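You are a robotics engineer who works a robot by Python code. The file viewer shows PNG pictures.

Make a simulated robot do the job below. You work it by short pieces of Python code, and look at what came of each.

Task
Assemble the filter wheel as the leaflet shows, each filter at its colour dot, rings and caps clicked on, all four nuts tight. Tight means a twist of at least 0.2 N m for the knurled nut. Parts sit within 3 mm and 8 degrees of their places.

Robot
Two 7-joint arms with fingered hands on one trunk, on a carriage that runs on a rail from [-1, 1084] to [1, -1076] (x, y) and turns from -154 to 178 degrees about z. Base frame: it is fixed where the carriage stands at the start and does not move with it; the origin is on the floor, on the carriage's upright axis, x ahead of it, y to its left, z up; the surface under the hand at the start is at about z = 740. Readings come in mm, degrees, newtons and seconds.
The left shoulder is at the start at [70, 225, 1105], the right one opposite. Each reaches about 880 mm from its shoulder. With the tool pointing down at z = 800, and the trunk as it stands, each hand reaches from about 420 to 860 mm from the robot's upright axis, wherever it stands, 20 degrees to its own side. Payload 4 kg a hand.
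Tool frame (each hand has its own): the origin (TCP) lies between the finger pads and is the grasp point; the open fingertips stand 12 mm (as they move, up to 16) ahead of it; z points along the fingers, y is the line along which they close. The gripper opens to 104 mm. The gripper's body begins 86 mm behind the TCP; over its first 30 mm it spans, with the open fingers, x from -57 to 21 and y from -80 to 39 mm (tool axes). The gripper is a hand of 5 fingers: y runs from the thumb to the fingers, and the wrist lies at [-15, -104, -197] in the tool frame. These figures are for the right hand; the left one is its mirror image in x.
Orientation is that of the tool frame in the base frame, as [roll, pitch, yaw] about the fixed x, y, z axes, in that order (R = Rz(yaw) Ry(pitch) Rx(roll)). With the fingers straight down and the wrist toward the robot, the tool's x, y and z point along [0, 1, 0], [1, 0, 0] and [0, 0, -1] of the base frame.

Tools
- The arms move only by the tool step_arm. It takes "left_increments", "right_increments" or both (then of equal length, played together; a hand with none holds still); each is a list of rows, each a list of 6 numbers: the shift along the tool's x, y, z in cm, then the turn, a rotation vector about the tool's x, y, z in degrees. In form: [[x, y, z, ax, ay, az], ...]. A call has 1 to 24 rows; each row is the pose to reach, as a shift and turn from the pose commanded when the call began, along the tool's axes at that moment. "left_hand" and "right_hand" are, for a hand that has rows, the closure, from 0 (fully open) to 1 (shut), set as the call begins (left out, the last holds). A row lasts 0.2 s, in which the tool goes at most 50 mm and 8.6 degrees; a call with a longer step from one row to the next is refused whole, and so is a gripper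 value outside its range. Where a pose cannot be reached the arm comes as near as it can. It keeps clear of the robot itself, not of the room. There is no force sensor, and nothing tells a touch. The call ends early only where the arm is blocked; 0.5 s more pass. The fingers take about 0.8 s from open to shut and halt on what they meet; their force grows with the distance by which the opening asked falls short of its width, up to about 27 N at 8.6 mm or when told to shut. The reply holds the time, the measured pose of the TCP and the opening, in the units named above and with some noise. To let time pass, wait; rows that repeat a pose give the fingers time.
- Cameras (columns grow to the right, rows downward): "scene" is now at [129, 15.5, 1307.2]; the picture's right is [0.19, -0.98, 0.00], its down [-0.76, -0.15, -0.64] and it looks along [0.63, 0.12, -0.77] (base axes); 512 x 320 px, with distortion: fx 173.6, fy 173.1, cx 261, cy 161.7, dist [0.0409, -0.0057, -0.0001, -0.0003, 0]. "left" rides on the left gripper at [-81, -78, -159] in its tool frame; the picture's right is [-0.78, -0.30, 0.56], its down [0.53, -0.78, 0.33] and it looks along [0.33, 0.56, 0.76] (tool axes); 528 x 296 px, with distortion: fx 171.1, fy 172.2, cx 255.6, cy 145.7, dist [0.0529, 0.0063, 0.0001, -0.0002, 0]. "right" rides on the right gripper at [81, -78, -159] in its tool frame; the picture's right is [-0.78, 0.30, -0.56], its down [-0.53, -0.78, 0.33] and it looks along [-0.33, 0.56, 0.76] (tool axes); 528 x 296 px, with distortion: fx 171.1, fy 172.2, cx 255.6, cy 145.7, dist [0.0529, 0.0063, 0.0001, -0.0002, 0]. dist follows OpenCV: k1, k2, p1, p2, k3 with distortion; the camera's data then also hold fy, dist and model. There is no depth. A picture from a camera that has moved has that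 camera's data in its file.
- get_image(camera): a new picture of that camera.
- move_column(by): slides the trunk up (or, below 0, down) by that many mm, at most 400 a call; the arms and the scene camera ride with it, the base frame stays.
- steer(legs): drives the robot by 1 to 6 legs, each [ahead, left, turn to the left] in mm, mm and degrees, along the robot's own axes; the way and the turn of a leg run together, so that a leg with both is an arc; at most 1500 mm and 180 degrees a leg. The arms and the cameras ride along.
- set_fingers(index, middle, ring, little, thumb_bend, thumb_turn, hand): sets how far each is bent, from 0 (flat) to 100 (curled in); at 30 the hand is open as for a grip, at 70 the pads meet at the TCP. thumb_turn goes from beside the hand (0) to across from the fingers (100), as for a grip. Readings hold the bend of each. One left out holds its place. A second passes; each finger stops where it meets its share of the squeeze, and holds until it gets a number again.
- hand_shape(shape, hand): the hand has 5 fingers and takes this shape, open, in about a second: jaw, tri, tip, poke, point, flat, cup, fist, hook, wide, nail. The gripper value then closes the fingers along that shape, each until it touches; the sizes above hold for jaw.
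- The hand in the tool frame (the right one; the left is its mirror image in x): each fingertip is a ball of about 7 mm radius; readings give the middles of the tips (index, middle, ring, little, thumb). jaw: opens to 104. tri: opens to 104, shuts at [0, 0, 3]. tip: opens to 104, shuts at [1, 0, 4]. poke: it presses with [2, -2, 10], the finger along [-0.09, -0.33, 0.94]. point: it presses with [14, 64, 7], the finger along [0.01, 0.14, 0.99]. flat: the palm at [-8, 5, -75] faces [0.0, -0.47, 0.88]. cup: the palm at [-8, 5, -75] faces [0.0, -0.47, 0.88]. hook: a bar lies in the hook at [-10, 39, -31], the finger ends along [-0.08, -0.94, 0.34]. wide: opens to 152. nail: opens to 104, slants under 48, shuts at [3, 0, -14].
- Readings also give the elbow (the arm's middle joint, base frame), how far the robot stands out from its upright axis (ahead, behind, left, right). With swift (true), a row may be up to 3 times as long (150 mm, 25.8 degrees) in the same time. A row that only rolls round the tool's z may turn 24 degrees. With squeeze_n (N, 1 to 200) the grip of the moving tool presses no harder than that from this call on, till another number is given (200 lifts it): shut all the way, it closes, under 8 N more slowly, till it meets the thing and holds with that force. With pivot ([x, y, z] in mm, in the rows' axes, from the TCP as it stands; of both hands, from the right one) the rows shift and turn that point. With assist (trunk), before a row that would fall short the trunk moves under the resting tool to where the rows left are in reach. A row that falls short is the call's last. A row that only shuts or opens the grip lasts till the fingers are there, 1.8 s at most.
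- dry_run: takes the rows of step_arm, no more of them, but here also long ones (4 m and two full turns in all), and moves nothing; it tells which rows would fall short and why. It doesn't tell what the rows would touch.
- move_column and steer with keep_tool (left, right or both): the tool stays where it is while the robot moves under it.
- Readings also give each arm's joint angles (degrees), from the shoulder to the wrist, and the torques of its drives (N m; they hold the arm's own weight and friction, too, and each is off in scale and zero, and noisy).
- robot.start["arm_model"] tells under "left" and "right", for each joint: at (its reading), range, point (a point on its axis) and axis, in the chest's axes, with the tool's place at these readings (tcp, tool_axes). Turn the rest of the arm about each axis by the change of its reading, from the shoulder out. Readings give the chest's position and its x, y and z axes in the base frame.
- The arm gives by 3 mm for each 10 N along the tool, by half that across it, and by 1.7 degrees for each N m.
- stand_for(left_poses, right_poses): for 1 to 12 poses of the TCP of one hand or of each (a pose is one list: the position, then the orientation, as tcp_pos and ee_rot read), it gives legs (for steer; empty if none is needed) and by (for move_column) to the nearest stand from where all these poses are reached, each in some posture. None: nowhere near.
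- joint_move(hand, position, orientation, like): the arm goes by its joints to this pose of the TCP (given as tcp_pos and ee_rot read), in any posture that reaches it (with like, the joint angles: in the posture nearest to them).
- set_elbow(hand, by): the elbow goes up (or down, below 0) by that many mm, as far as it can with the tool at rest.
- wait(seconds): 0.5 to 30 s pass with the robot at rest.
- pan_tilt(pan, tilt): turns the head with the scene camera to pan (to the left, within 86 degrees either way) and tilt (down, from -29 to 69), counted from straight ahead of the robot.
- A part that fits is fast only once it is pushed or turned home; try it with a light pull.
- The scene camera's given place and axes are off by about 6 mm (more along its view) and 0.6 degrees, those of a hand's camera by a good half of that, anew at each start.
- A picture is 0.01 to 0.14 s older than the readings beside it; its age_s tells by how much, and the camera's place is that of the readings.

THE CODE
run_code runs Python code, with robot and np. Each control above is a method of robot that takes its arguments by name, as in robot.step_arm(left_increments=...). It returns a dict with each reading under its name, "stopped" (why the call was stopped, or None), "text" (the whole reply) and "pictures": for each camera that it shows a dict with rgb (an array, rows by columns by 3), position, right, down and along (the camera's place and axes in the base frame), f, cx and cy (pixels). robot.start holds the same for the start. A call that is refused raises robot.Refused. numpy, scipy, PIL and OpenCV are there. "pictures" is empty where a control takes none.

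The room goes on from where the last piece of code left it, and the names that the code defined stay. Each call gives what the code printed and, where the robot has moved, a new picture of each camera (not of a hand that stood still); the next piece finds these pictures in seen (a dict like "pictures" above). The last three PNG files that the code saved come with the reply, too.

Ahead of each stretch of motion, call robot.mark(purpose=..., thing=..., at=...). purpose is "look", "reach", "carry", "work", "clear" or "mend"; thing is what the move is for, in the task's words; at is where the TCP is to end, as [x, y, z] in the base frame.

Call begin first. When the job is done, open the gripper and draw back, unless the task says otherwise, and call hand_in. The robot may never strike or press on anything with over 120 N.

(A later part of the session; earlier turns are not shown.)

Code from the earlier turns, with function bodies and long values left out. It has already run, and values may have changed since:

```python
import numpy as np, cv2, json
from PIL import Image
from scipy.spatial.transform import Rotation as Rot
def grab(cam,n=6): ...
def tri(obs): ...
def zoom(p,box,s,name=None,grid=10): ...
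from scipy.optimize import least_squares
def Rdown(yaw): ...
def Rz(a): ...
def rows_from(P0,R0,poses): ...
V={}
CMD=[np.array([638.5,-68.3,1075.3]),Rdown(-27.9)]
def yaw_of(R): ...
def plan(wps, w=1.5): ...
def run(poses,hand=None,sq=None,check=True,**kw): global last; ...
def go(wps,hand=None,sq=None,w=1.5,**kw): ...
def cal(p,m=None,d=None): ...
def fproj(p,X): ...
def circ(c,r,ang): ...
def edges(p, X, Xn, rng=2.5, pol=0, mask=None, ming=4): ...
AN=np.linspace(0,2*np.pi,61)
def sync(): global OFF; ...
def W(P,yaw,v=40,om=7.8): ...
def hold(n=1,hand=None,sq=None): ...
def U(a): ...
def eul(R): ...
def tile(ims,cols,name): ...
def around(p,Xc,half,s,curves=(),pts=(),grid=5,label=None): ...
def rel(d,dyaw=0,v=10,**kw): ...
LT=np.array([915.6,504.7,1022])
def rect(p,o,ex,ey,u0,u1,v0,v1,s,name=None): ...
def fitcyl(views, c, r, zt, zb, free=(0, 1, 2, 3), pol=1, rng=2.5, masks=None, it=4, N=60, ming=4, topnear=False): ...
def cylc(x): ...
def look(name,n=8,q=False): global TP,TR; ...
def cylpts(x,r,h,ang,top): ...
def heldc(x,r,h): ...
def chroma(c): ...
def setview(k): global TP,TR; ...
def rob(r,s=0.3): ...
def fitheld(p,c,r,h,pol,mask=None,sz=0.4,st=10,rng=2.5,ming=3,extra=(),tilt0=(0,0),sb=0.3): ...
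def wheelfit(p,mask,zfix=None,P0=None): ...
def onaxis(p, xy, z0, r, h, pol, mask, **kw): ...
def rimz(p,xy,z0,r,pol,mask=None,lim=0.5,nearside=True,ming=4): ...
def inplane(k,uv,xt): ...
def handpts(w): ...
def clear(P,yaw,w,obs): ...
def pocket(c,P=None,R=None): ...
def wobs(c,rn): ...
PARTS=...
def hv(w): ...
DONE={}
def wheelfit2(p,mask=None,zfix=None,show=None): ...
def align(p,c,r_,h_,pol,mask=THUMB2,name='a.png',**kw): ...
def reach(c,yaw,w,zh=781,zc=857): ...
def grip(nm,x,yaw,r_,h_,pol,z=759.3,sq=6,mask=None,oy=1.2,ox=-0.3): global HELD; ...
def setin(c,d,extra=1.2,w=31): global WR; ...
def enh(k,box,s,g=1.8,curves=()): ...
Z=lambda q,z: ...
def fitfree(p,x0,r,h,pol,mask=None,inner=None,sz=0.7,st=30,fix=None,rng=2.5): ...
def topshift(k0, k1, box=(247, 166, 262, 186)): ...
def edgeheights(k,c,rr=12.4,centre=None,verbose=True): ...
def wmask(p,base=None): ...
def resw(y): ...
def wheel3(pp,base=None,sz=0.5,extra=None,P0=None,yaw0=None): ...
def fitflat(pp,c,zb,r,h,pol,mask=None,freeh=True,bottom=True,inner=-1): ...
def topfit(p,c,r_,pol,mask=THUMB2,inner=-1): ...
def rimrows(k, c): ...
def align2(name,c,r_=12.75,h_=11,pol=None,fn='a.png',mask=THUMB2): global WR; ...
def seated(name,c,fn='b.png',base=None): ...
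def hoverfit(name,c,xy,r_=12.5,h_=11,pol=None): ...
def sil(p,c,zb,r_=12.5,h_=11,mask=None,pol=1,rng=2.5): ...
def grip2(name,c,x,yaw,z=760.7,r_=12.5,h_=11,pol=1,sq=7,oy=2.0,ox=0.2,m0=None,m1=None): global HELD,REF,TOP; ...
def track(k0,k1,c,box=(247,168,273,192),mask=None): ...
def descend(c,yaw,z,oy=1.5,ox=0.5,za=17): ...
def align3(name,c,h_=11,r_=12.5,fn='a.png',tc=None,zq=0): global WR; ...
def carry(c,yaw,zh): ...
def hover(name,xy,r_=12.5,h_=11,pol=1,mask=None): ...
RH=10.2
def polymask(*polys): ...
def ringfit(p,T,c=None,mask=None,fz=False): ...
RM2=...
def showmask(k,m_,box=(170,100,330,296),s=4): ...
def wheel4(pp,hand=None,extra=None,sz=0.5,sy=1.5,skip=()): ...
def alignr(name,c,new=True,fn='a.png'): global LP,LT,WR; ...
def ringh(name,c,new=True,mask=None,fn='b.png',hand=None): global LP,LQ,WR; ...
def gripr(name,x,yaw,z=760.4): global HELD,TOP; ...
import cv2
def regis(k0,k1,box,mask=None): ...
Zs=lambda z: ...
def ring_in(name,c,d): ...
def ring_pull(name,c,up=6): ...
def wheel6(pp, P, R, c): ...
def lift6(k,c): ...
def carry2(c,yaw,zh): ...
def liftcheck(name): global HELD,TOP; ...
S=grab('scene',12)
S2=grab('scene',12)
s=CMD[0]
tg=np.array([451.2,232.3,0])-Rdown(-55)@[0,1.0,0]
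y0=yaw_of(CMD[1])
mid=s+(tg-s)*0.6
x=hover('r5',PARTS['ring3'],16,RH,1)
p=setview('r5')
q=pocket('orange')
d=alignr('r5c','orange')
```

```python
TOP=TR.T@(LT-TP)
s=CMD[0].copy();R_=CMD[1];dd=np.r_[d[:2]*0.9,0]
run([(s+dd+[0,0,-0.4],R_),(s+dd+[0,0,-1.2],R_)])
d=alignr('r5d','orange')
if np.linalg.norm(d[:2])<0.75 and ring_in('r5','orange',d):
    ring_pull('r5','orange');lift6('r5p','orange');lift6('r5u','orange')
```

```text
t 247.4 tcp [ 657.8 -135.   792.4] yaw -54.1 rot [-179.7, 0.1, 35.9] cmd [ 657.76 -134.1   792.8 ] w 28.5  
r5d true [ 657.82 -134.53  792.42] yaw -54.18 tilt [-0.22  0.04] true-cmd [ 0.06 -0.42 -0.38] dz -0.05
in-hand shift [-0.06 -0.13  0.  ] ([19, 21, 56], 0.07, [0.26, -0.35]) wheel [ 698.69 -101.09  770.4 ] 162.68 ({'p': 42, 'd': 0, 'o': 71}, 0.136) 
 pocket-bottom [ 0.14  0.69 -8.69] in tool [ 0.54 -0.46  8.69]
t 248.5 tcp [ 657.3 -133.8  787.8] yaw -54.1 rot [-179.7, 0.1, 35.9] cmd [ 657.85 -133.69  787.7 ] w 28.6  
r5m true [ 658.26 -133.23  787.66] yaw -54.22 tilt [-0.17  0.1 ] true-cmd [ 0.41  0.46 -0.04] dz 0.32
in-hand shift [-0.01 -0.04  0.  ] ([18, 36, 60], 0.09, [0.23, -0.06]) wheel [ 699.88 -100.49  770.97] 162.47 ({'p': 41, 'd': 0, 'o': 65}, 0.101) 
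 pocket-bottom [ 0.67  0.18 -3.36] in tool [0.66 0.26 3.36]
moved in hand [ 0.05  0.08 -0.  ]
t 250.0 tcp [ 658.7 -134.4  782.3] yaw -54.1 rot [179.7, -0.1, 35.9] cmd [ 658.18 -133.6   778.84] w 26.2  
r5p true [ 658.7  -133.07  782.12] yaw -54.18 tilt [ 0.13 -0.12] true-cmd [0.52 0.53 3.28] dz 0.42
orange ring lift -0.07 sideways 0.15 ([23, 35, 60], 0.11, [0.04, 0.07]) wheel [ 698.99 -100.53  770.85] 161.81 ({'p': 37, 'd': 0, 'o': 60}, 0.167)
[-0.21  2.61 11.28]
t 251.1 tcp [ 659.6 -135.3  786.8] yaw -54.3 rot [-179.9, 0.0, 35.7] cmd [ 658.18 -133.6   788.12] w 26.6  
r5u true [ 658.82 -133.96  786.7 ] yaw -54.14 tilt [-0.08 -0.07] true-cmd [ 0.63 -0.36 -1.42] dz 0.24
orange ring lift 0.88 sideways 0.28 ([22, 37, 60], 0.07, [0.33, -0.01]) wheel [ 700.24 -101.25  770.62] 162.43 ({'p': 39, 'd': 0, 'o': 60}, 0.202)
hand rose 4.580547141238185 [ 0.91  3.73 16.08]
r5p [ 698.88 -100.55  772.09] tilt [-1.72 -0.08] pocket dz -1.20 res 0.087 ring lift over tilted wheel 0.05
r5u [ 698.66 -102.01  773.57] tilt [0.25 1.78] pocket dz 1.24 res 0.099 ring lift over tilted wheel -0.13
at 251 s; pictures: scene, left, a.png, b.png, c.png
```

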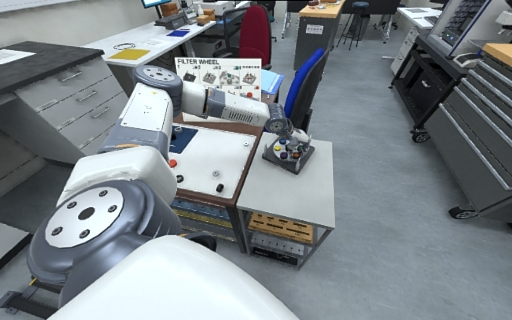

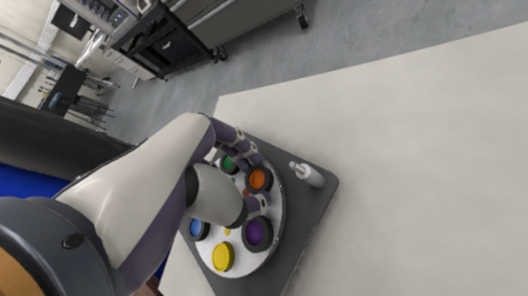

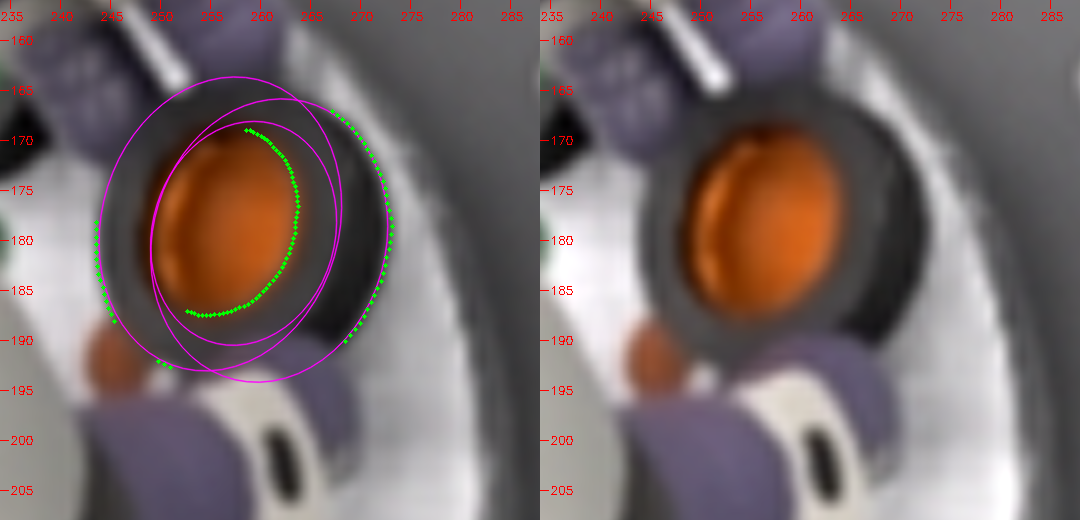

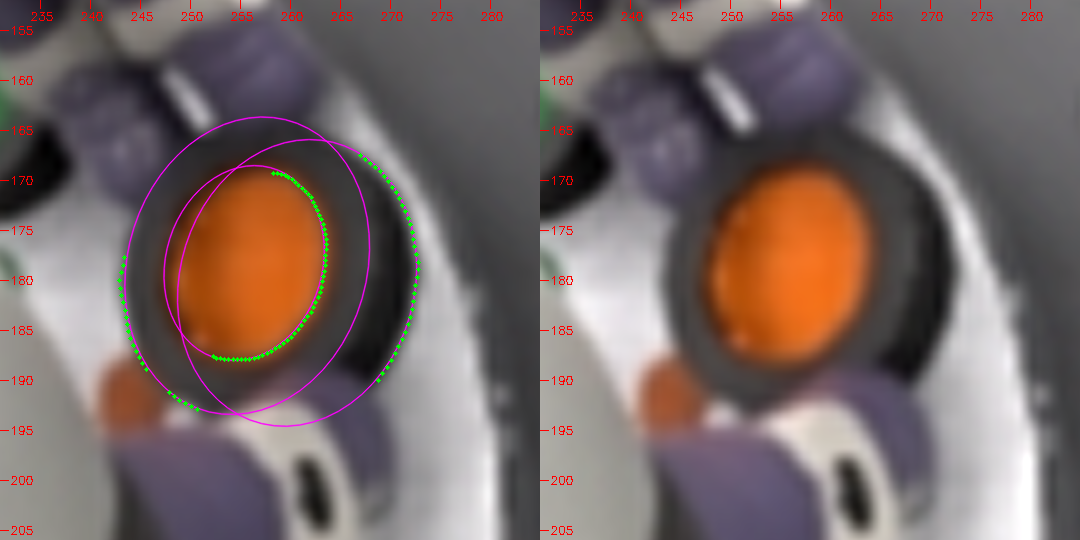

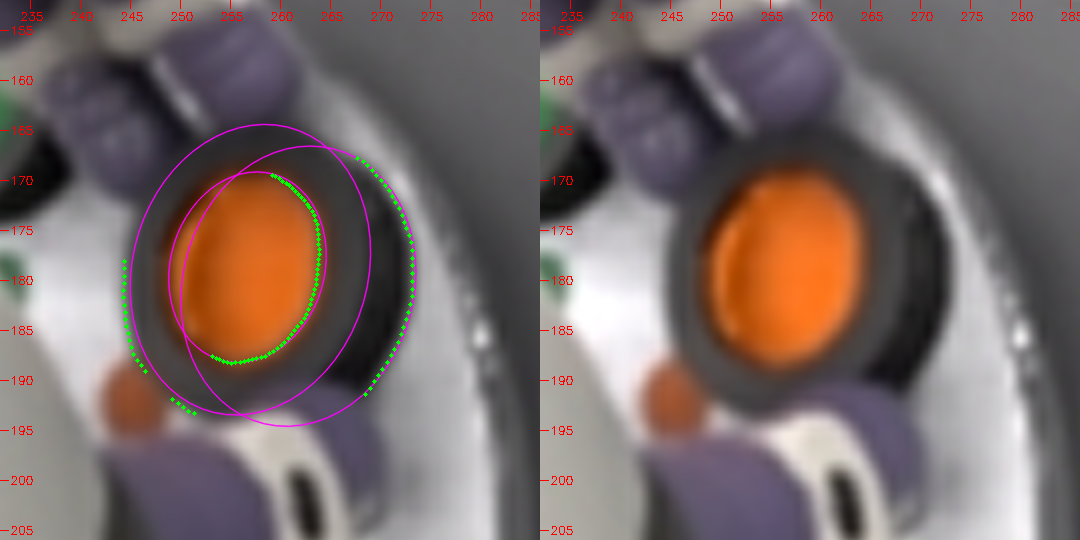

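```python
for k in ['r5c','r5d','r5m','r5p','r5u']:
    p=setview(k);P,R,i,e=wheel4(p,skip=['orange']);P,R,er=wheel6(p,P,R,'orange');q=pocket('orange',P,R)
    print(k,TP[2].round(2),P,np.degrees(R[:2,2]),'orange pocket z %.2f'%q[2],'%.3f'%er)
p=setview('r5u')
print('base corner',regis('r5m','r5u',(318,160,345,200)),'rim near orange',regis('r5m','r5u',(276,180,290,215)),'purple ring',regis('r5m','r5u',(245,222,280,255)),'yellow',regis('r5m','r5u',(208,238,240,278)),'post foot',regis('r5m','r5u',(305,172,328,192)))
```

```text
r5c 793.25 [ 725.62 -236.61  732.13] [38.93 16.96] orange pocket z 767.06 0.028
r5d 792.42 [ 698.53 -100.97  770.27] [-0.2   0.41] orange pocket z 770.32 0.080
r5m 787.66 [ 698.62 -101.22  773.43] [-0.34  1.07] orange pocket z 773.84 0.093
r5p 782.12 [ 698.88 -100.55  772.09] [-1.72 -0.08] orange pocket z 770.88 0.087
r5u 786.7 [ 698.66 -102.01  773.57] [0.25 1.78] orange pocket z 774.81 0.099
base corner [0.45 0.17] rim near orange [-0.35 -0.47] purple ring [-0.52  0.65] yellow [-0.4   0.21] post foot [0.47 0.19]
at 251 s; pictures: none, as the robot has not moved
```

```python
DONE['orange']=(16,10.5);WR=Rz(162.4)
print(clear(TP,-54,36,wobs('orange',16.2)))
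OFF=np.array([0,0,0.3])
robot.mark(purpose='reach',thing='next ring',at=[451,300,758.3])
reach((451.3,300.4),-55,36)
x=hover('r6',PARTS['ring4'],16,RH,1)
```

```text
(np.float64(3.2281136223147957), 'purple')
t 255.0 tcp [450.9 301.8 779.9] yaw -55.0 rot [-179.8, 0.1, 35.0] cmd [450.55 301.46 780.7 ] w 35.3  
r6 true [450.42 301.4  779.99] yaw -55.18 tilt [-0.19  0.17] true-cmd [-0.14 -0.07 -0.71] dz -0.20
hover [451.37 300.05  16.17 755.2  745.  ] (77, 0.04) [ 0.03  1.76 24.78]
at 255 s; pictures: scene, left, b.png
```

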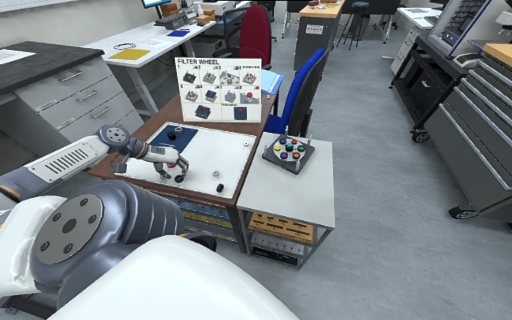

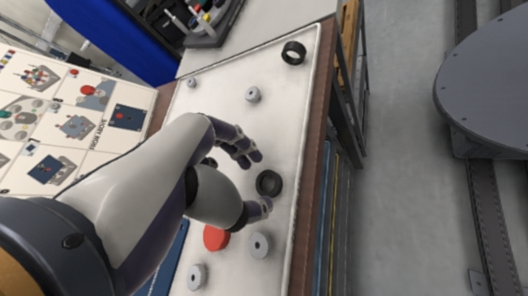

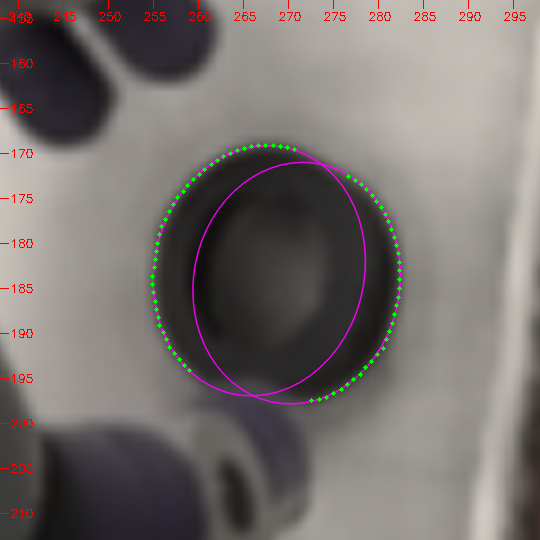

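```python
gripr('r6',x,-55,z=758.4)
if TOP[2]<3.6:
    q=pocket('red');OFF=np.array([0.3,-0.4,0])
    robot.mark(purpose='carry',thing='ring for the red filter',at=[q[0],q[1],784])
    carry(q,-50,794)
    d=alignr('r6c','red')
```

```text
t 256.2 tcp [451.  301.  757.7] yaw -55.0 rot [-179.8, 0.1, 35.0] cmd [450.74 300.68 757.9 ] w 35.3  
before [451.24 300.18  16.25 755.2  745.  ] (68, 0.07) [0.13 0.56 2.87]
t 257.2 tcp [451.2 300.8 757.7] yaw -55.0 rot [-179.8, 0.1, 35.0] cmd [450.74 300.68 757.9 ] w 25.8  
[[-8.4, 19.7, 4.2], [8.0, 18.8, 4.1], [25.2, -7.9, -58.4], [36.4, -9.0, -63.9], [0.4, -21.7, 3.9]]
r6b true [451.   300.31 758.04] yaw -55.18 tilt [-0.12  0.07] true-cmd [ 0.26 -0.37  0.14] dz -0.80
z 758.075017741416 758.043994368056 fit [452.57 299.73  16.29 755.2  745.  ] (46, 0.08) top in tool [0.97 1.37 2.84]
TOP [0.95 1.37 2.84] ([27, 34, 20], 0.09, [0.26, 0.03])
t 261.3 tcp [ 747.  -117.6  794.4] yaw -50.1 rot [-179.9, -0.2, 39.9] cmd [ 746.75 -115.64  794.  ] w 25.0  
r6c true [ 748.33 -116.99  794.29] yaw -50.20 tilt [0.28 0.14] true-cmd [ 1.58 -1.34  0.29] dz 0.26
in-hand shift [0.13 0.42 0.  ] ([14, 15, 46], 0.09, [0.16, -0.15]) wheel [ 700.56 -101.36  770.83] 161.92 ({'p': 68, 'd': 111, 'o': 66}, 0.256) 
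 pocket-bottom [ -0.13   0.1  -10.43] in tool [-0.09 -0.18 10.42]
at 261 s; pictures: scene, left, c.png, a.png
```

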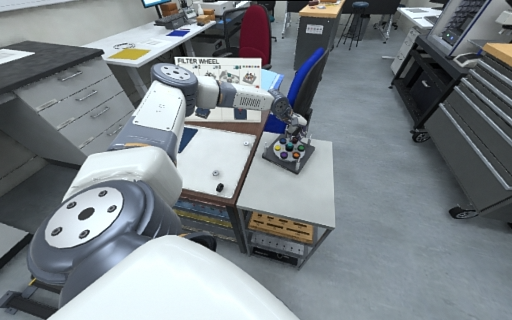

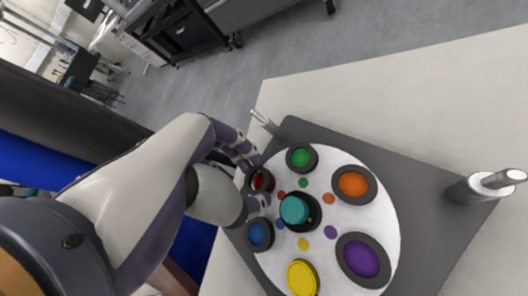

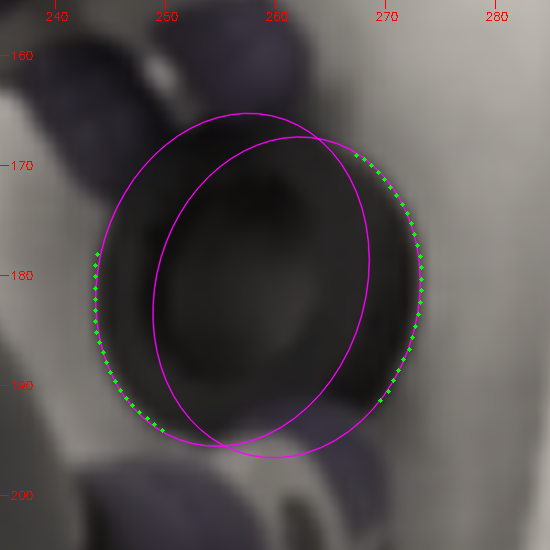

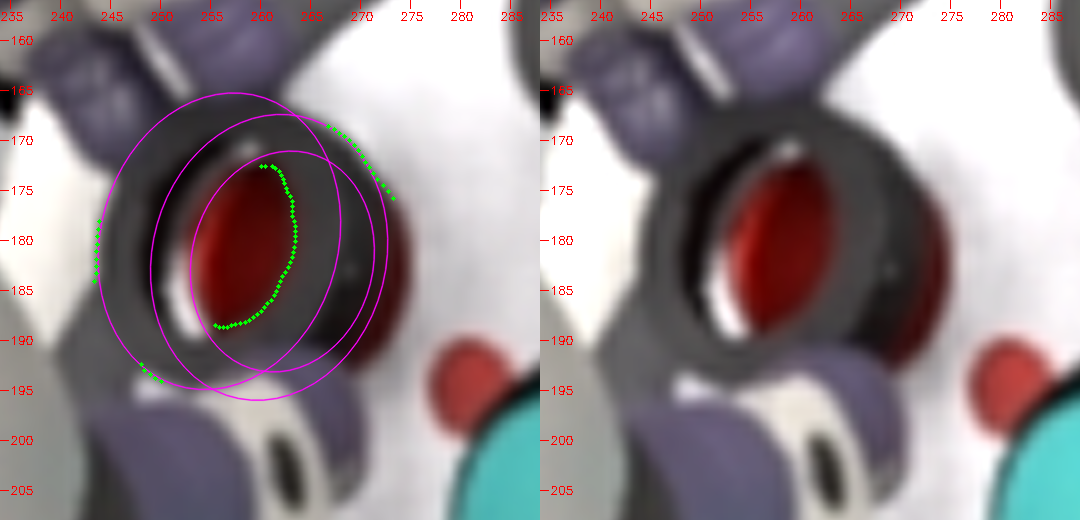

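```python
ims=[]
for k in ['r3c','r4c','r2f']:
    p=setview(k);P,R,i,e=wheel4(p);q=pocket('red',P,R)
    qq=dict(p);qq['rgb']=np.clip(p['rgb']*1.2,0,255).astype(np.uint8)
    ims.append(around(qq,q+[0,0,4],24,10,[circ(q+[0,0,7.3],12.5,AN),circ(q,13.3,AN)],label=k))
for k in ['r3c','r4c','r2f']:
    p=setview(k);P,R,i,e=wheel4(p);q=pocket('red',P,R)
    ims.append(around(p,q+[0,0,4],24,10,label=k))
tile(ims,3,'a.png');p=setview('r6c')
```

```text
at 261 s; pictures: a.png
```

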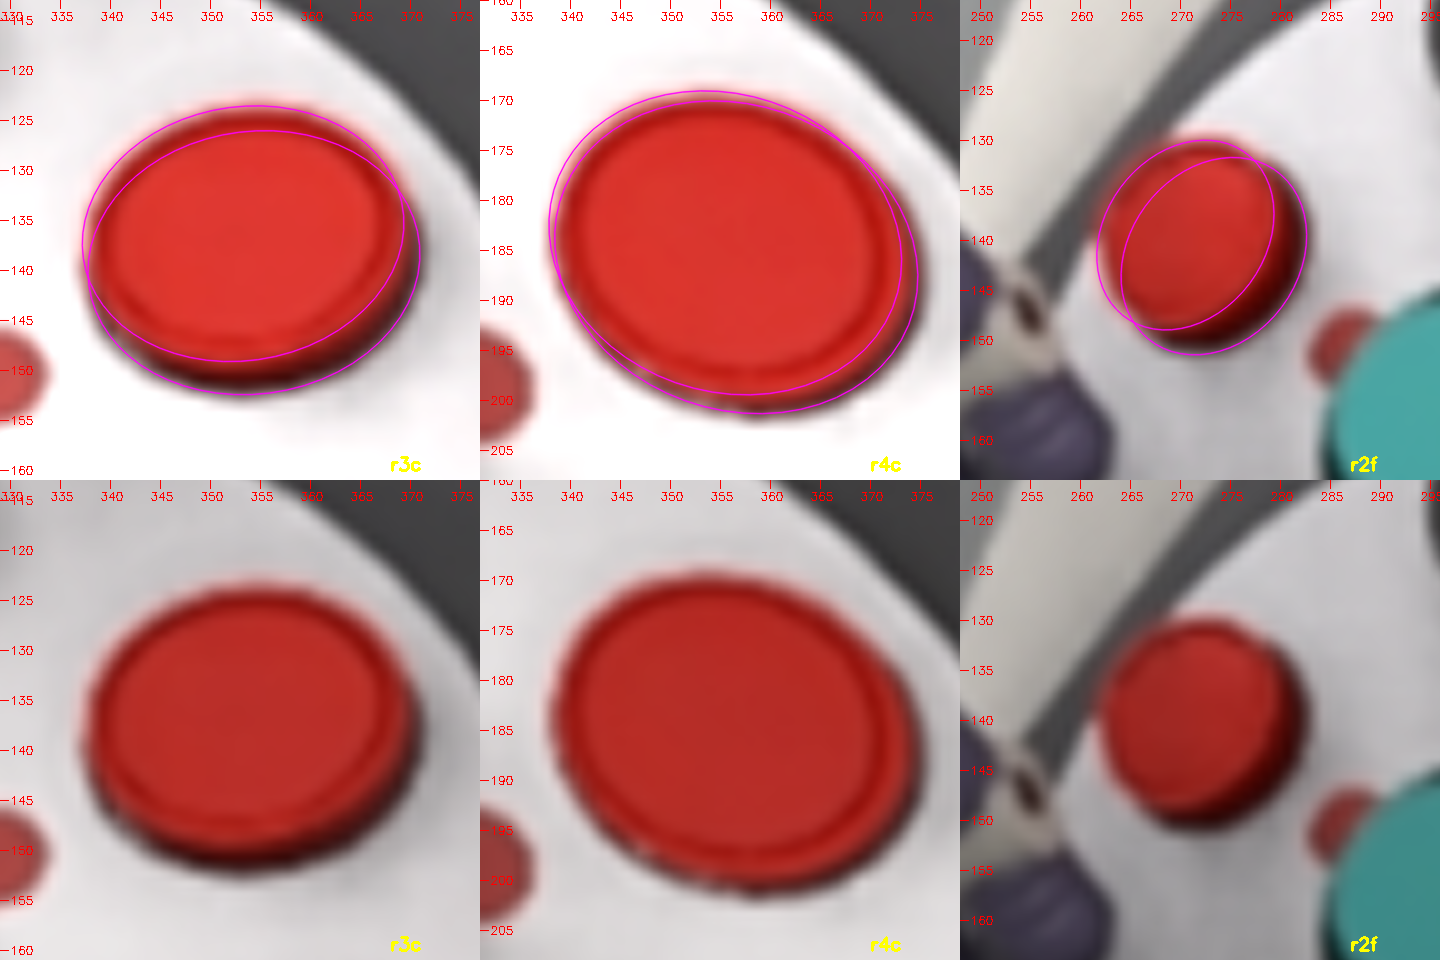

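```python
TOP=TR.T@(LT-TP)
if ring_in('r6','red',d+TR@[0,0.4,0]):
    ring_pull('r6','red');lift6('r6p','red');lift6('r6u','red')
```

```text
t 262.2 tcp [ 748.2 -117.4  789.3] yaw -50.1 rot [-179.9, -0.2, 39.9] cmd [ 746.83 -115.77  788.9 ] w 24.8  
r6m true [ 746.35 -115.71  789.11] yaw -50.19 tilt [0.14 0.13] true-cmd [-0.48  0.05  0.21] dz 0.45
in-hand shift [-0.04 -0.43 -0.  ] ([14, 35, 60], 0.14, [0.13, -0.42]) wheel [ 698.46 -100.21  770.86] 161.98 ({'p': 66, 'd': 96, 'o': 70}, 0.262) 
 pocket-bottom [ 0.09 -0.26 -5.21] in tool [-0.12  0.26  5.21]
moved in hand [-0.04 -0.43 -0.  ]
t 263.5 tcp [ 746.1 -118.   783.8] yaw -50.1 rot [180.0, -0.2, 39.9] cmd [ 746.87 -115.9   778.19] w 22.1  
r6p true [ 747.   -117.17  783.65] yaw -50.35 tilt [0.31 0.07] true-cmd [ 0.13 -1.27  5.46] dz 0.35
red ring lift 0.10 sideways 0.03 ([15, 35, 60], 0.05, [0.14, -0.05]) wheel [ 699.64 -101.35  770.65] 161.82 ({'p': 66, 'd': 95, 'o': 64}, 0.37)
[ 1.36  1.75 13.01]
t 264.7 tcp [ 746.6 -116.8  788.8] yaw -50.1 rot [-179.8, -0.2, 39.9] cmd [ 746.87 -115.9   789.65] w 24.9  
r6u true [ 748.17 -115.06  788.48] yaw -50.23 tilt [0.08 0.25] true-cmd [ 1.3   0.84 -1.18] dz 0.76
red ring lift 1.68 sideways 0.26 ([13, 34, 60], 0.06, [0.34, 0.07]) wheel [700.53 -99.94 771.32] 162.88 ({'p': 64, 'd': 88, 'o': 60}, 0.4)
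hand rose 4.824646830194979 [ 1.51  1.67 17.16]
r6p [ 699.58 -101.24  770.65] tilt [0.08 0.3 ] pocket dz 0.01 res 0.072 ring lift over tilted wheel -0.23
r6u [700.28 -99.52 772.4 ] tilt [-1.47  0.74] pocket dz 1.48 res 0.126 ring lift over tilted wheel 0.57
at 265 s; pictures: scene, left, a.png, b.png, c.png
```

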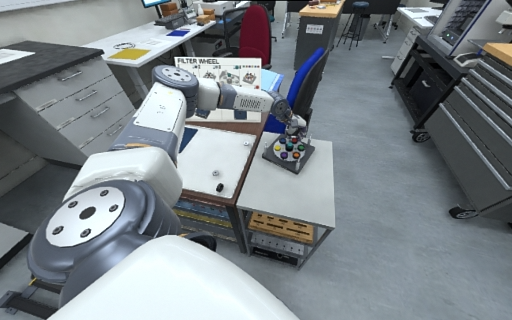

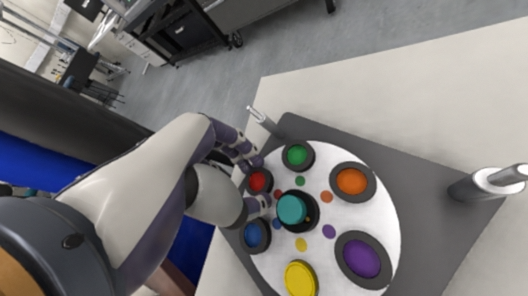

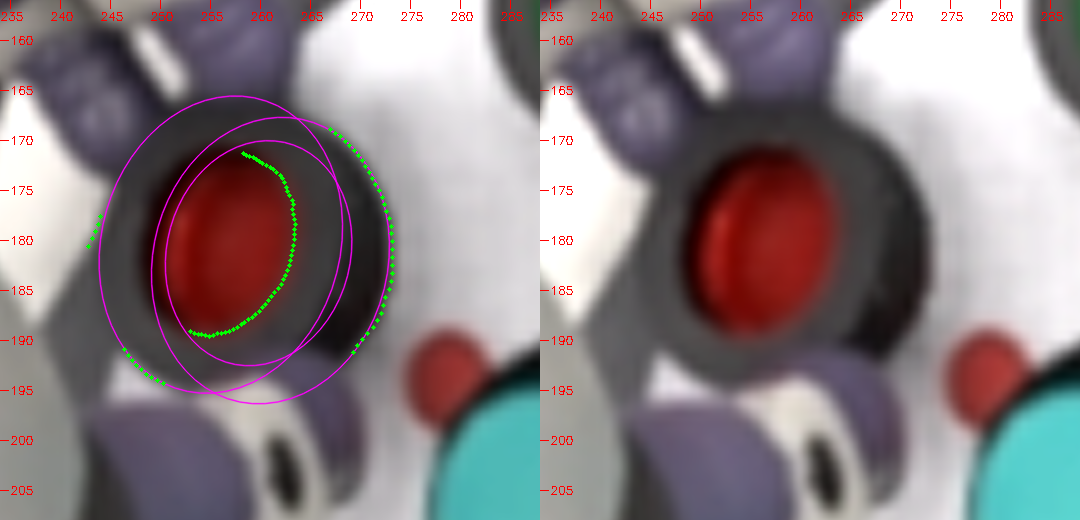

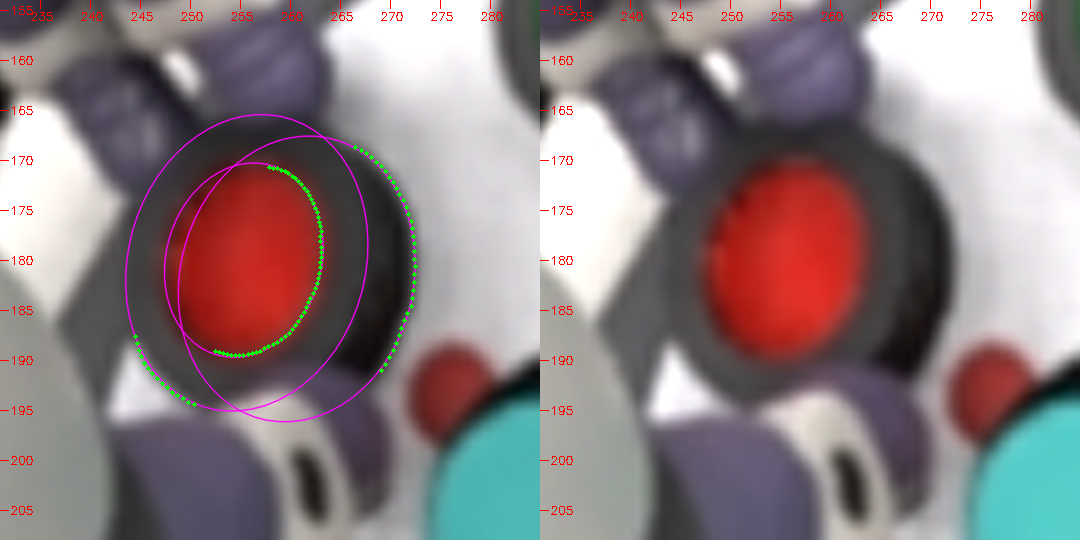

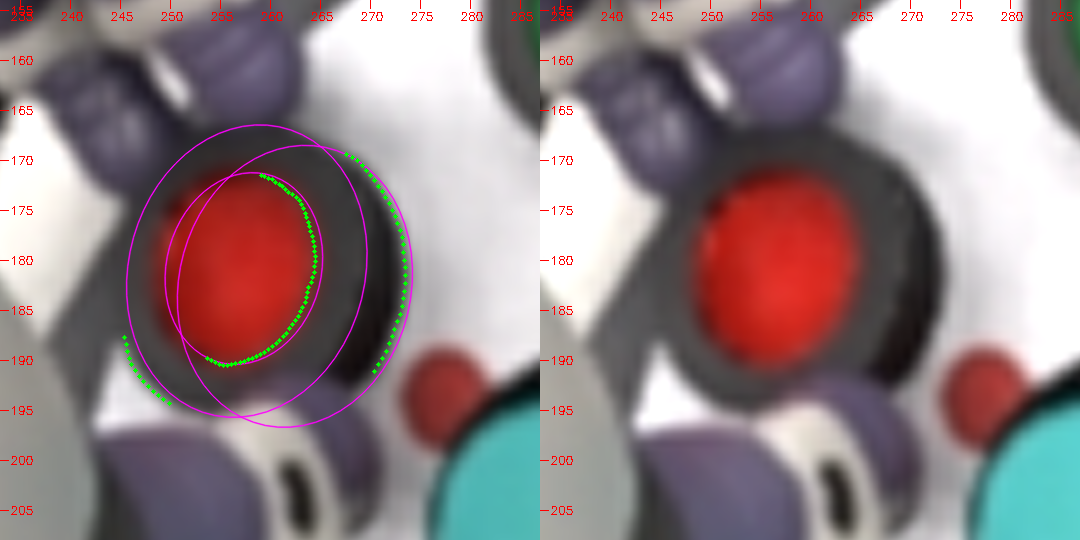

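```python
DONE['red']=(16,10.5);WR=Rz(162.2)
def vcirc(x,r,s,ang=AN):
    a=U(x[2]);t=np.array([-a[1],a[0],0]);return np.array([x[0],x[1],761.])+s*a+r*np.cos(ang)[:,None]*t+r*np.sin(ang)[:,None]*np.array([0,0,1.])
views=[cal(V[k]) for k in ['r5','r5b','r6','r6b']]
print(tri([(views[0],np.array([285.7,97.5])),(views[2],np.array([293.5,52.5]))]))
def silres(x,views,thr):
    out=[]
    for p,(pts) in zip(views,thr):
        h=cv2.convexHull(fproj(p,np.r_[vcirc(x,16,5.1),vcirc(x,16,-5.1)]).astype(np.float32))
        out+= [cv2.pointPolygonTest(h,(float(a),float(b)),True) for a,b in pts]
    return np.array(out)
C=[]
for p in views:
    u=np.round(fproj(p,np.array([445,133,761.]))[0]).astype(int);z=zoom(p,(u[0]-22,u[1]-22,u[0]+22,u[1]+22),8,None,0).astype(float).mean(2)
    m_=(z<105).astype(np.uint8);n_,lab=cv2.connectedComponents(m_);l=np.bincount(lab[130:220,130:220][lab[130:220,130:220]>0]).argmax()
    cs=max(cv2.findContours((lab==l).astype(np.uint8),cv2.RETR_EXTERNAL,cv2.CHAIN_APPROX_NONE)[0],key=len)[::8,0]/8+u-22;C.append(cs)
best=min((least_squares(lambda x:silres(x,views,C),[445,133,a0],loss='cauchy',f_scale=0.4,diff_step=1e-3) for a0 in (70,90,110)),key=lambda s:s.cost);XS=best.x;print(XS,np.median(np.abs(best.fun)))
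ims=[]
for p in views:
    q=dict(p);q['rgb']=np.clip(p['rgb']*2.2,0,255).astype(np.uint8);c_=np.r_[XS[:2],761]
    ims.append(around(q,c_,17,11,[vcirc(XS,16,5.1),vcirc(XS,10.5,5.1),vcirc(XS,13.3,5.1),vcirc(XS,16,-5.1)]))
for p in views:
    q=dict(p);q['rgb']=np.clip(p['rgb']*2.2,0,255).astype(np.uint8);ims.append(around(q,c_,17,11))
tile(ims,4,'a.png')
```

```text
(array([437.62, 129.17, 769.64]), [array([0., 0.]), array([-0., -0.])])
[442.58 121.48  77.05] 0.2163554698863511
at 265 s; pictures: a.png
```

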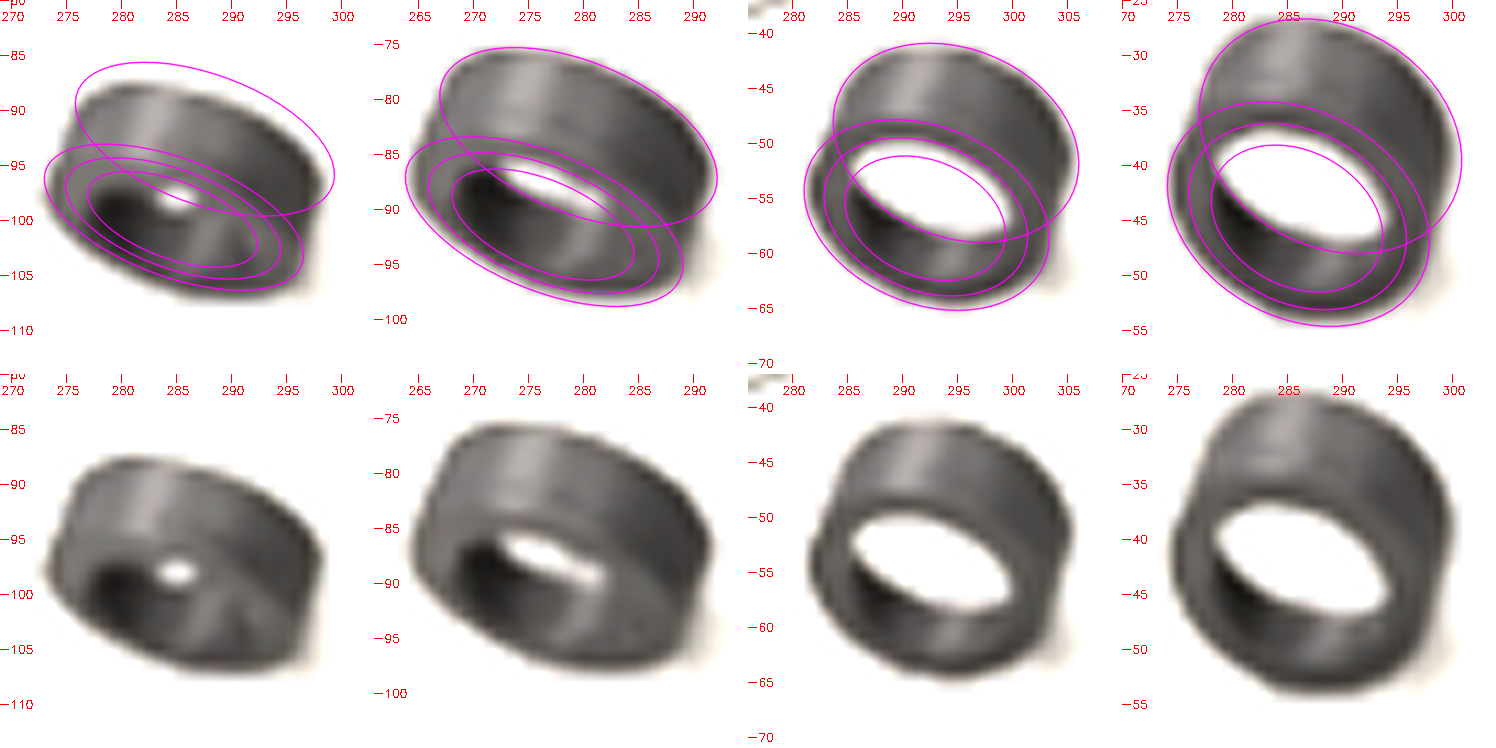

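```python
ims=[];ims2=[]
for k,p,cs in zip(['r5','r5b','r6','r6b'],views,C):
    def silr(x):
        h=cv2.convexHull(fproj(p,np.r_[vcirc(x,16,x[3]),vcirc(x,16,-x[3])]).astype(np.float32))
        return np.array([cv2.pointPolygonTest(h,(float(a),float(b)),True) for a,b in cs])
    b_=least_squares(silr,np.r_[XS,5.1],loss='cauchy',f_scale=0.4,diff_step=1e-3);x_=b_.x;print(k,x_,np.median(np.abs(b_.fun)))
    q=dict(p);q['rgb']=np.clip(p['rgb']*1.4,0,255).astype(np.uint8);c_=np.r_[x_[:2],761]
    ims.append(around(q,c_,17,11,[vcirc(x_,16,x_[3]),vcirc(x_,13.3,x_[3]),vcirc(x_,10.5,-x_[3]),vcirc(x_,16,-x_[3])]))
    ims2.append(around(q,c_,17,11,[vcirc(x_,16,x_[3]),vcirc(x_,10.5,x_[3]),vcirc(x_,13.3,-x_[3]),vcirc(x_,16,-x_[3])]))
tile(ims+ims2,4,'a.png')
S=grab('scene',16);q=dict(S);q['rgb']=np.clip(S['rgb']*1.5,0,255).astype(np.uint8);Image.fromarray(zoom(q,(208,176,232,200),24,None,5)).save('b.png')
```

```text
r5 [442.56 123.76  77.44   4.98] 0.08085074794602432
r5b [442.54 121.24  77.35   5.06] 0.09393974578759494
r6 [442.51 121.46  76.81   5.04] 0.09052095823658497
r6b [442.75 121.57  77.84   4.92] 0.23006255214972496
at 265 s; pictures: a.png, b.png
```

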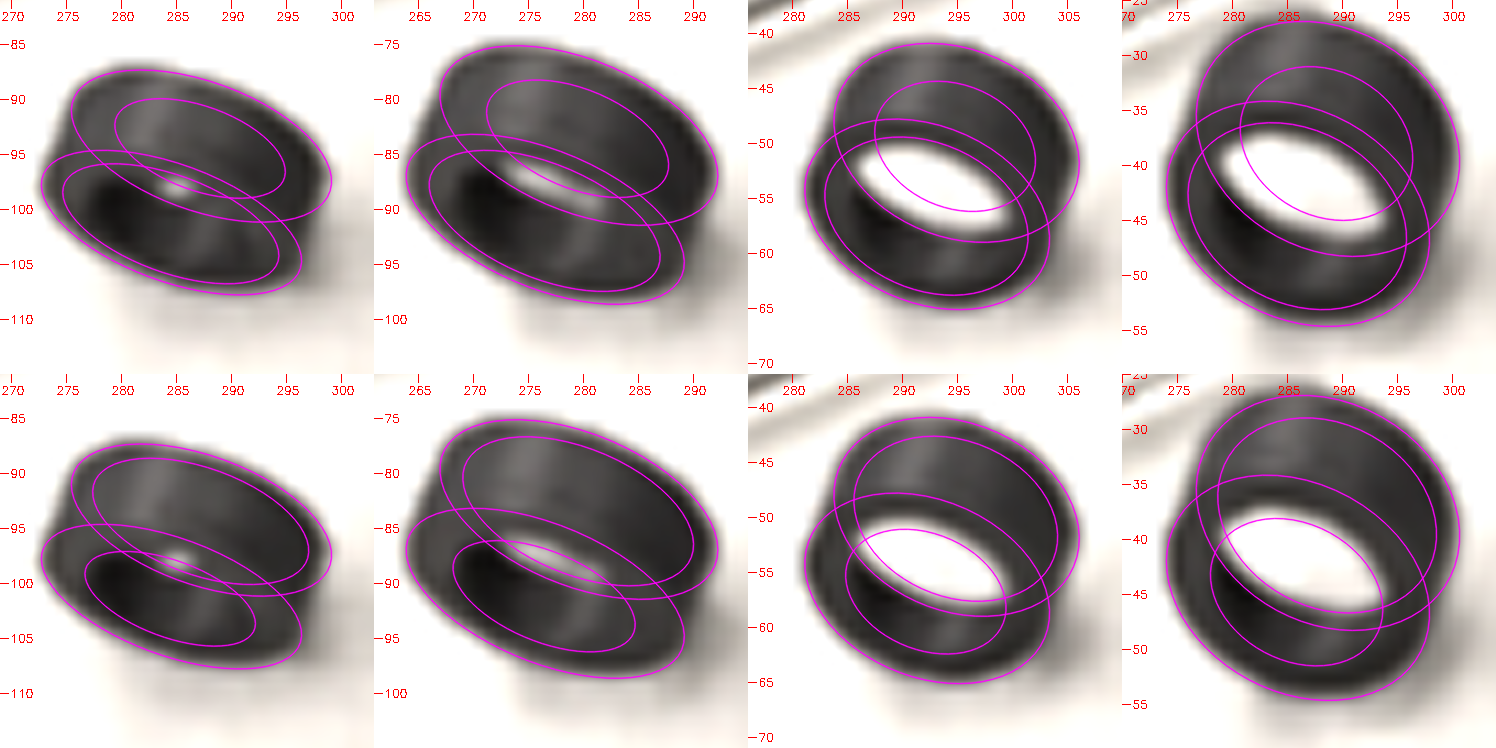

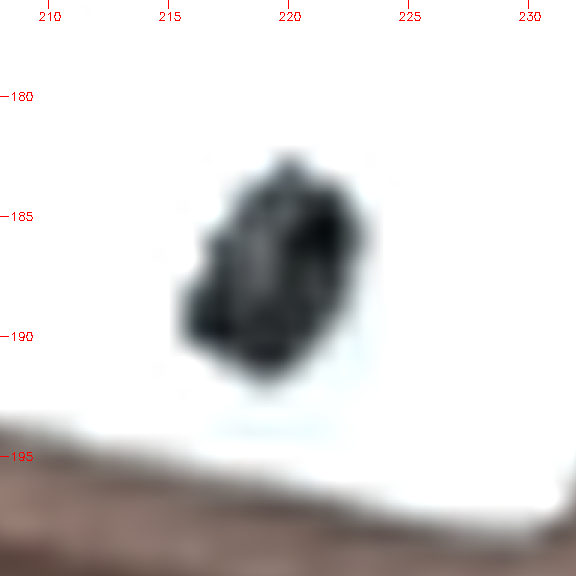

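```python
for k,p,x_ in [('r6',views[2],[442.51,121.46,76.81,5.04]),('r6b',views[3],[442.75,121.57,77.84,4.92])]:
    u=np.round(fproj(p,np.r_[x_[:2],761])[0]).astype(int);z=zoom(p,(u[0]-22,u[1]-22,u[0]+22,u[1]+22),8,None,0).astype(float).mean(2)
    c0=z[176,176];m_=(z>(c0+38)/2).astype(np.uint8);n_,lab=cv2.connectedComponents(m_)
    cs=max(cv2.findContours((lab==lab[176,176]).astype(np.uint8),cv2.RETR_EXTERNAL,cv2.CHAIN_APPROX_NONE)[0],key=len)[::4,0]/8+u-22
    def rr(y):
        a=fproj(p,vcirc(x_,y[0],x_[3])).astype(np.float32);b=fproj(p,vcirc(x_,y[1],-x_[3])).astype(np.float32)
        return np.array([min(cv2.pointPolygonTest(a,(float(i),float(j)),True),cv2.pointPolygonTest(b,(float(i),float(j)),True)) for i,j in cs])
    b_=least_squares(rr,[12,12],diff_step=1e-3);print(k,'near r, far r',b_.x,np.abs(b_.fun).mean())
print(setview('r6u')['position'],[ (k,v) for k,v in PARTS.items() if 'nut' in k])
```

```text
r6 near r, far r [11.4  14.03] 0.1736201533471336
r6b near r, far r [11.17 13.09] 0.25847351842045396
[ 638.35 -111.18  941.04] [('nut1', (703.9, 100.6)), ('nut2', (507.4, 168)), ('nut3', (447, 365)), ('nut4', (528.5, 424))]
at 265 s; pictures: none, as the robot has not moved
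```

```python
Ry=lambda a:Rot.from_euler('y',a,degrees=True).as_matrix()
for yw,th in ((-13,35),(-18,35),(-13,40)):
    ps=plan([(CMD[0]+[0,0,70],CMD[1],100,20),W([442.6,121.4,820],yw,100,20),W([441,121.4,764],yw,100,20),W([460,121.4,785],yw,100,20),W([560,135,775],Rdown(yw)@Ry(th),100,20),W([560,135,763],Rdown(yw)@Ry(th),100,20),W([560,125,759],yw,100,20)],w=0.01)
    print(yw,th,len(ps),robot.dry_run(left_increments=rows_from(CMD[0],CMD[1],ps))['text'][:400])
print(Rdown(-13)@Ry(35))
```

```text
-13 35 10 left hand would fall short: row 5 (row 5: joint 4 at its end (1 is at the shoulder); short by 32.0 mm and 3.0 degrees; another posture of the arm reaches the last pose; with assist the robot looks for a place from which the rows are in reach)
left fingertips at the last pose, as now bent (base frame): [[576.0, 112.0, 755.0], [581.0, 129.0, 755.0], [561.0, 150.0, 823.0], [562.0, 162.0, 828.0], [537
-18 35 10 left hand would fall short: row 5 (row 5: joint 4 at its end (1 is at the shoulder); short by 20.0 mm and 2.0 degrees; another posture of the arm reaches the last pose; with assist the robot looks for a place from which the rows are in reach)
left fingertips at the last pose, as now bent (base frame): [[575.0, 111.0, 755.0], [582.0, 127.0, 755.0], [563.0, 150.0, 823.0], [566.0, 162.0, 828.0], [538
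-13 40 10 left hand would fall short: row 5 (row 5: joint 4 at its end (1 is at the shoulder); short by 31.0 mm and 3.0 degrees; another posture of the arm reaches the last pose; with assist the robot looks for a place from which the rows are in reach)
left fingertips at the last pose, as now bent (base frame): [[576.0, 112.0, 755.0], [581.0, 129.0, 755.0], [561.0, 150.0, 823.0], [562.0, 162.0, 828.0], [537
[[ 0.18  0.97  0.13]
 [ 0.8  -0.22  0.56]
 [ 0.57  0.   -0.82]]
at 265 s; pictures: scene
```

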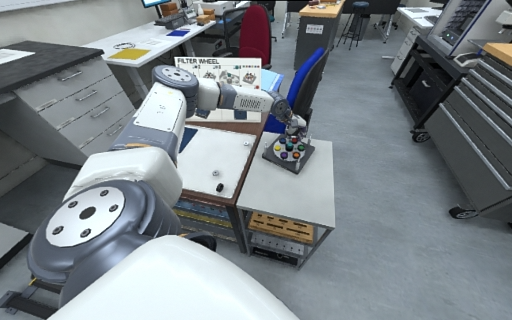

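```python
Rx=lambda a:Rot.from_euler('x',a,degrees=True).as_matrix()
for ph in (5,10,15,20):
  for th in (35,):
    yw=-13;Rp=Rdown(yw)@Rx(ph);c=np.array([442.6,121.4,761])
    ps=plan([(CMD[0]+[0,0,70],CMD[1],100,20),W([520,70,850],Rp,100,20),W(c-45*Rp[:,2],Rp,100,20),W(c-4*Rp[:,2],Rp,100,20),W([460,121.4,785],Rp,100,20),W([560,135,775],Rdown(yw)@Ry(th),100,20),W([560,135,763],Rdown(yw)@Ry(th),100,20),W([560,125,759],yw,100,20)],w=0.01)
    print(ph,th,len(ps),robot.dry_run(left_increments=rows_from(CMD[0],CMD[1],ps))['text'][:200])
```

```text
5 35 9 every row is in reach
left fingertips at the last pose, as now bent (base frame): [[576.0, 112.0, 755.0], [581.0, 129.0, 755.0], [561.0, 150.0, 823.0], [562.0, 162.0, 828.0], [537.0, 130.0, 756.0]]
10 35 9 every row is in reach
left fingertips at the last pose, as now bent (base frame): [[576.0, 112.0, 755.0], [581.0, 129.0, 755.0], [561.0, 150.0, 823.0], [562.0, 162.0, 828.0], [537.0, 130.0, 756.0]]
15 35 10 every row is in reach
left fingertips at the last pose, as now bent (base frame): [[576.0, 112.0, 755.0], [581.0, 129.0, 755.0], [561.0, 150.0, 823.0], [562.0, 162.0, 828.0], [537.0, 130.0, 756.0]]
20 35 10 every row is in reach
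left fingertips at the last pose, as now bent (base frame): [[576.0, 112.0, 755.0], [581.0, 129.0, 755.0], [561.0, 150.0, 823.0], [562.0, 162.0, 828.0], [537.0, 130.0, 756.0]]
at 265 s; pictures: scene
```

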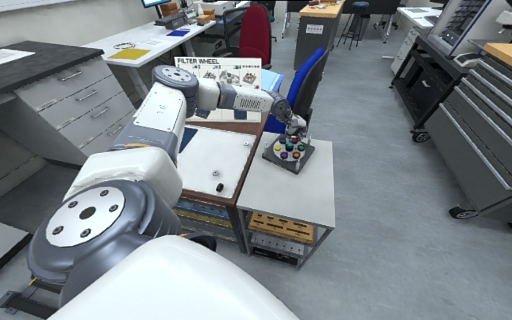

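```python
OFF=np.array([0,0,0.3]);YW=-13;Rp=Rdown(YW)@Rx(10);CS=np.array([442.6,121.5,761.])
robot.mark(purpose='mend',thing='dropped ring standing on its edge',at=list(CS-3*Rp[:,2]))
s=CMD[0];tg=CS-Rp@[0.2,0.8,0];mid=s+(tg-s)*0.55
go([(s+[0,0,12],CMD[1],12),(np.r_[s[:2],857],CMD[1],35),(np.r_[mid[:2],857],Rdown(-22)@Rx(7),44),W(tg-60*Rp[:,2],Rp,44),W(tg-36*Rp[:,2],Rp,20)],hand=hv(42),sq=200)
def standfit(name,x0,new=True):
    p=look(name,10) if new else setview(name)
    x=np.array(x0,float)
    for it in range(4):
        dat=[];ang=np.linspace(0,2*np.pi,90,endpoint=False)
        hull=cv2.convexHull(fproj(p,np.r_[vcirc(x,16,5.05),vcirc(x,16,-5.05)]).astype(np.float32))
        for s_ in (5.05,-5.05):
            X=vcirc(x,16,s_,ang);e,n,ok=edges(p,X,vcirc(x,17,s_,ang),3 if it<2 else 1.25,1,RM2,10)
            ok&=np.array([abs(cv2.pointPolygonTest(hull,tuple(map(float,u)),True))<0.1 for u in fproj(p,X)])
            dat.append((s_,e[ok],n[ok],ang[ok]))
        rs=lambda y:np.concatenate([((fproj(p,vcirc(y,16.1,s_,a))-e)*n).sum(1) for s_,e,n,a in dat])
        x=least_squares(lambda y:np.r_[rob(rs(y)),(y[2]-x0[2])/2],x).x
    print('standing ring',x,len(rs(x)),np.median(np.abs(rs(x))).round(2),'in tool',TR.T@(np.r_[x[:2],761]-TP))
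    q=dict(p);q['rgb']=np.clip(p['rgb']*1.8,0,255).astype(np.uint8);c_=np.r_[x[:2],761]
    tile([around(q,c_,28,10,[vcirc(x,16,5.05),vcirc(x,16,-5.05),vcirc(x,13.3,-5.05)],[d_[1] for d_ in dat]),around(q,c_,28,10)],2,'a.png');return x
XS=standfit('s1',[442.6,121.5,77.2])
```

```text
t 267.9 tcp [448.5 119.5 795.8] yaw -13.1 rot [-170.3, 0.0, 76.9] cmd [447.88 120.08 796.29] w 42.5  
s1 true [448.39 119.88 795.65] yaw -13.18 tilt [-9.58  2.1 ] true-cmd [ 0.51 -0.2  -0.64] dz 0.35
standing ring [442.69 122.52  77.8 ] 78 0.1 in tool [ 1.36 -0.14 35.19]
at 268 s; pictures: scene, left, a.png
```

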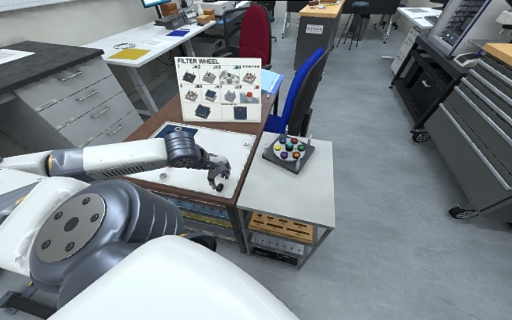

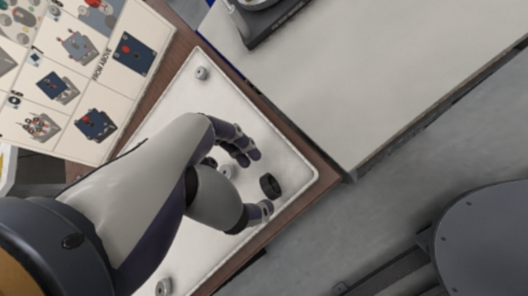

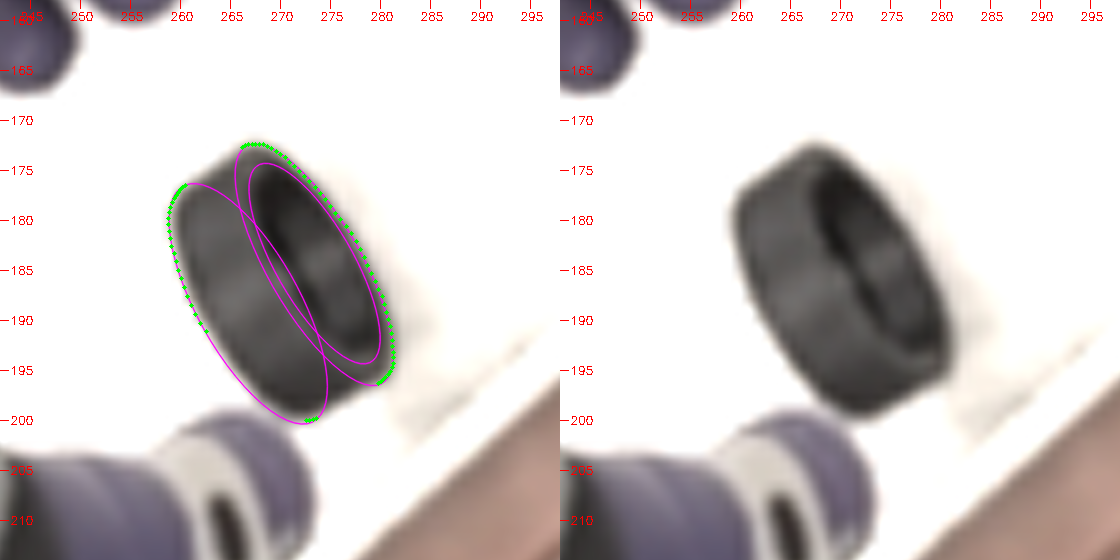

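```python
sync();c=np.r_[XS[:2],761];R_=CMD[1];tg=c-R_@[0.0,-0.1,3.3]-np.r_[OFF[:2],0]
go([(tg-20*R_[:,2],R_,12),(tg,R_,8)],w=1)
XS=standfit('s2',XS)
r=hold(1,1.0,7);print(r['left_fingertips'])
XS=standfit('s3',XS);CT=TR.T@(np.r_[XS[:2],761]-TP)
```

```text
t 269.4 tcp [444.1 121.4 764.4] yaw -13.0 rot [-170.3, 0.1, 77.0] cmd [442.83 122.57 764.23] w 42.5  
s2 true [443.29 122.84 764.36] yaw -13.07 tilt [-9.47  2.02] true-cmd [0.46 0.27 0.13] dz 0.09
standing ring [443.39 122.84  78.18] 53 0.12 in tool [0.03 0.66 3.3 ]
t 270.5 tcp [443.9 121.6 764.4] yaw -12.9 rot [-170.3, 0.1, 77.1] cmd [442.83 122.57 764.23] w 25.7  
[[-8.5, 21.2, 3.8], [7.2, 19.4, 4.0], [25.2, -7.1, -56.4], [36.1, -7.9, -63.2], [0.2, -23.5, 3.5]]
s3 true [443.1  122.99 764.36] yaw -13.05 tilt [-9.49  2.03] true-cmd [0.27 0.42 0.12] dz 0.10
standing ring [442.65 122.56  78.18] 52 0.09 in tool [-0.51  0.23  3.37]
at 271 s; pictures: scene, left, a.png
```

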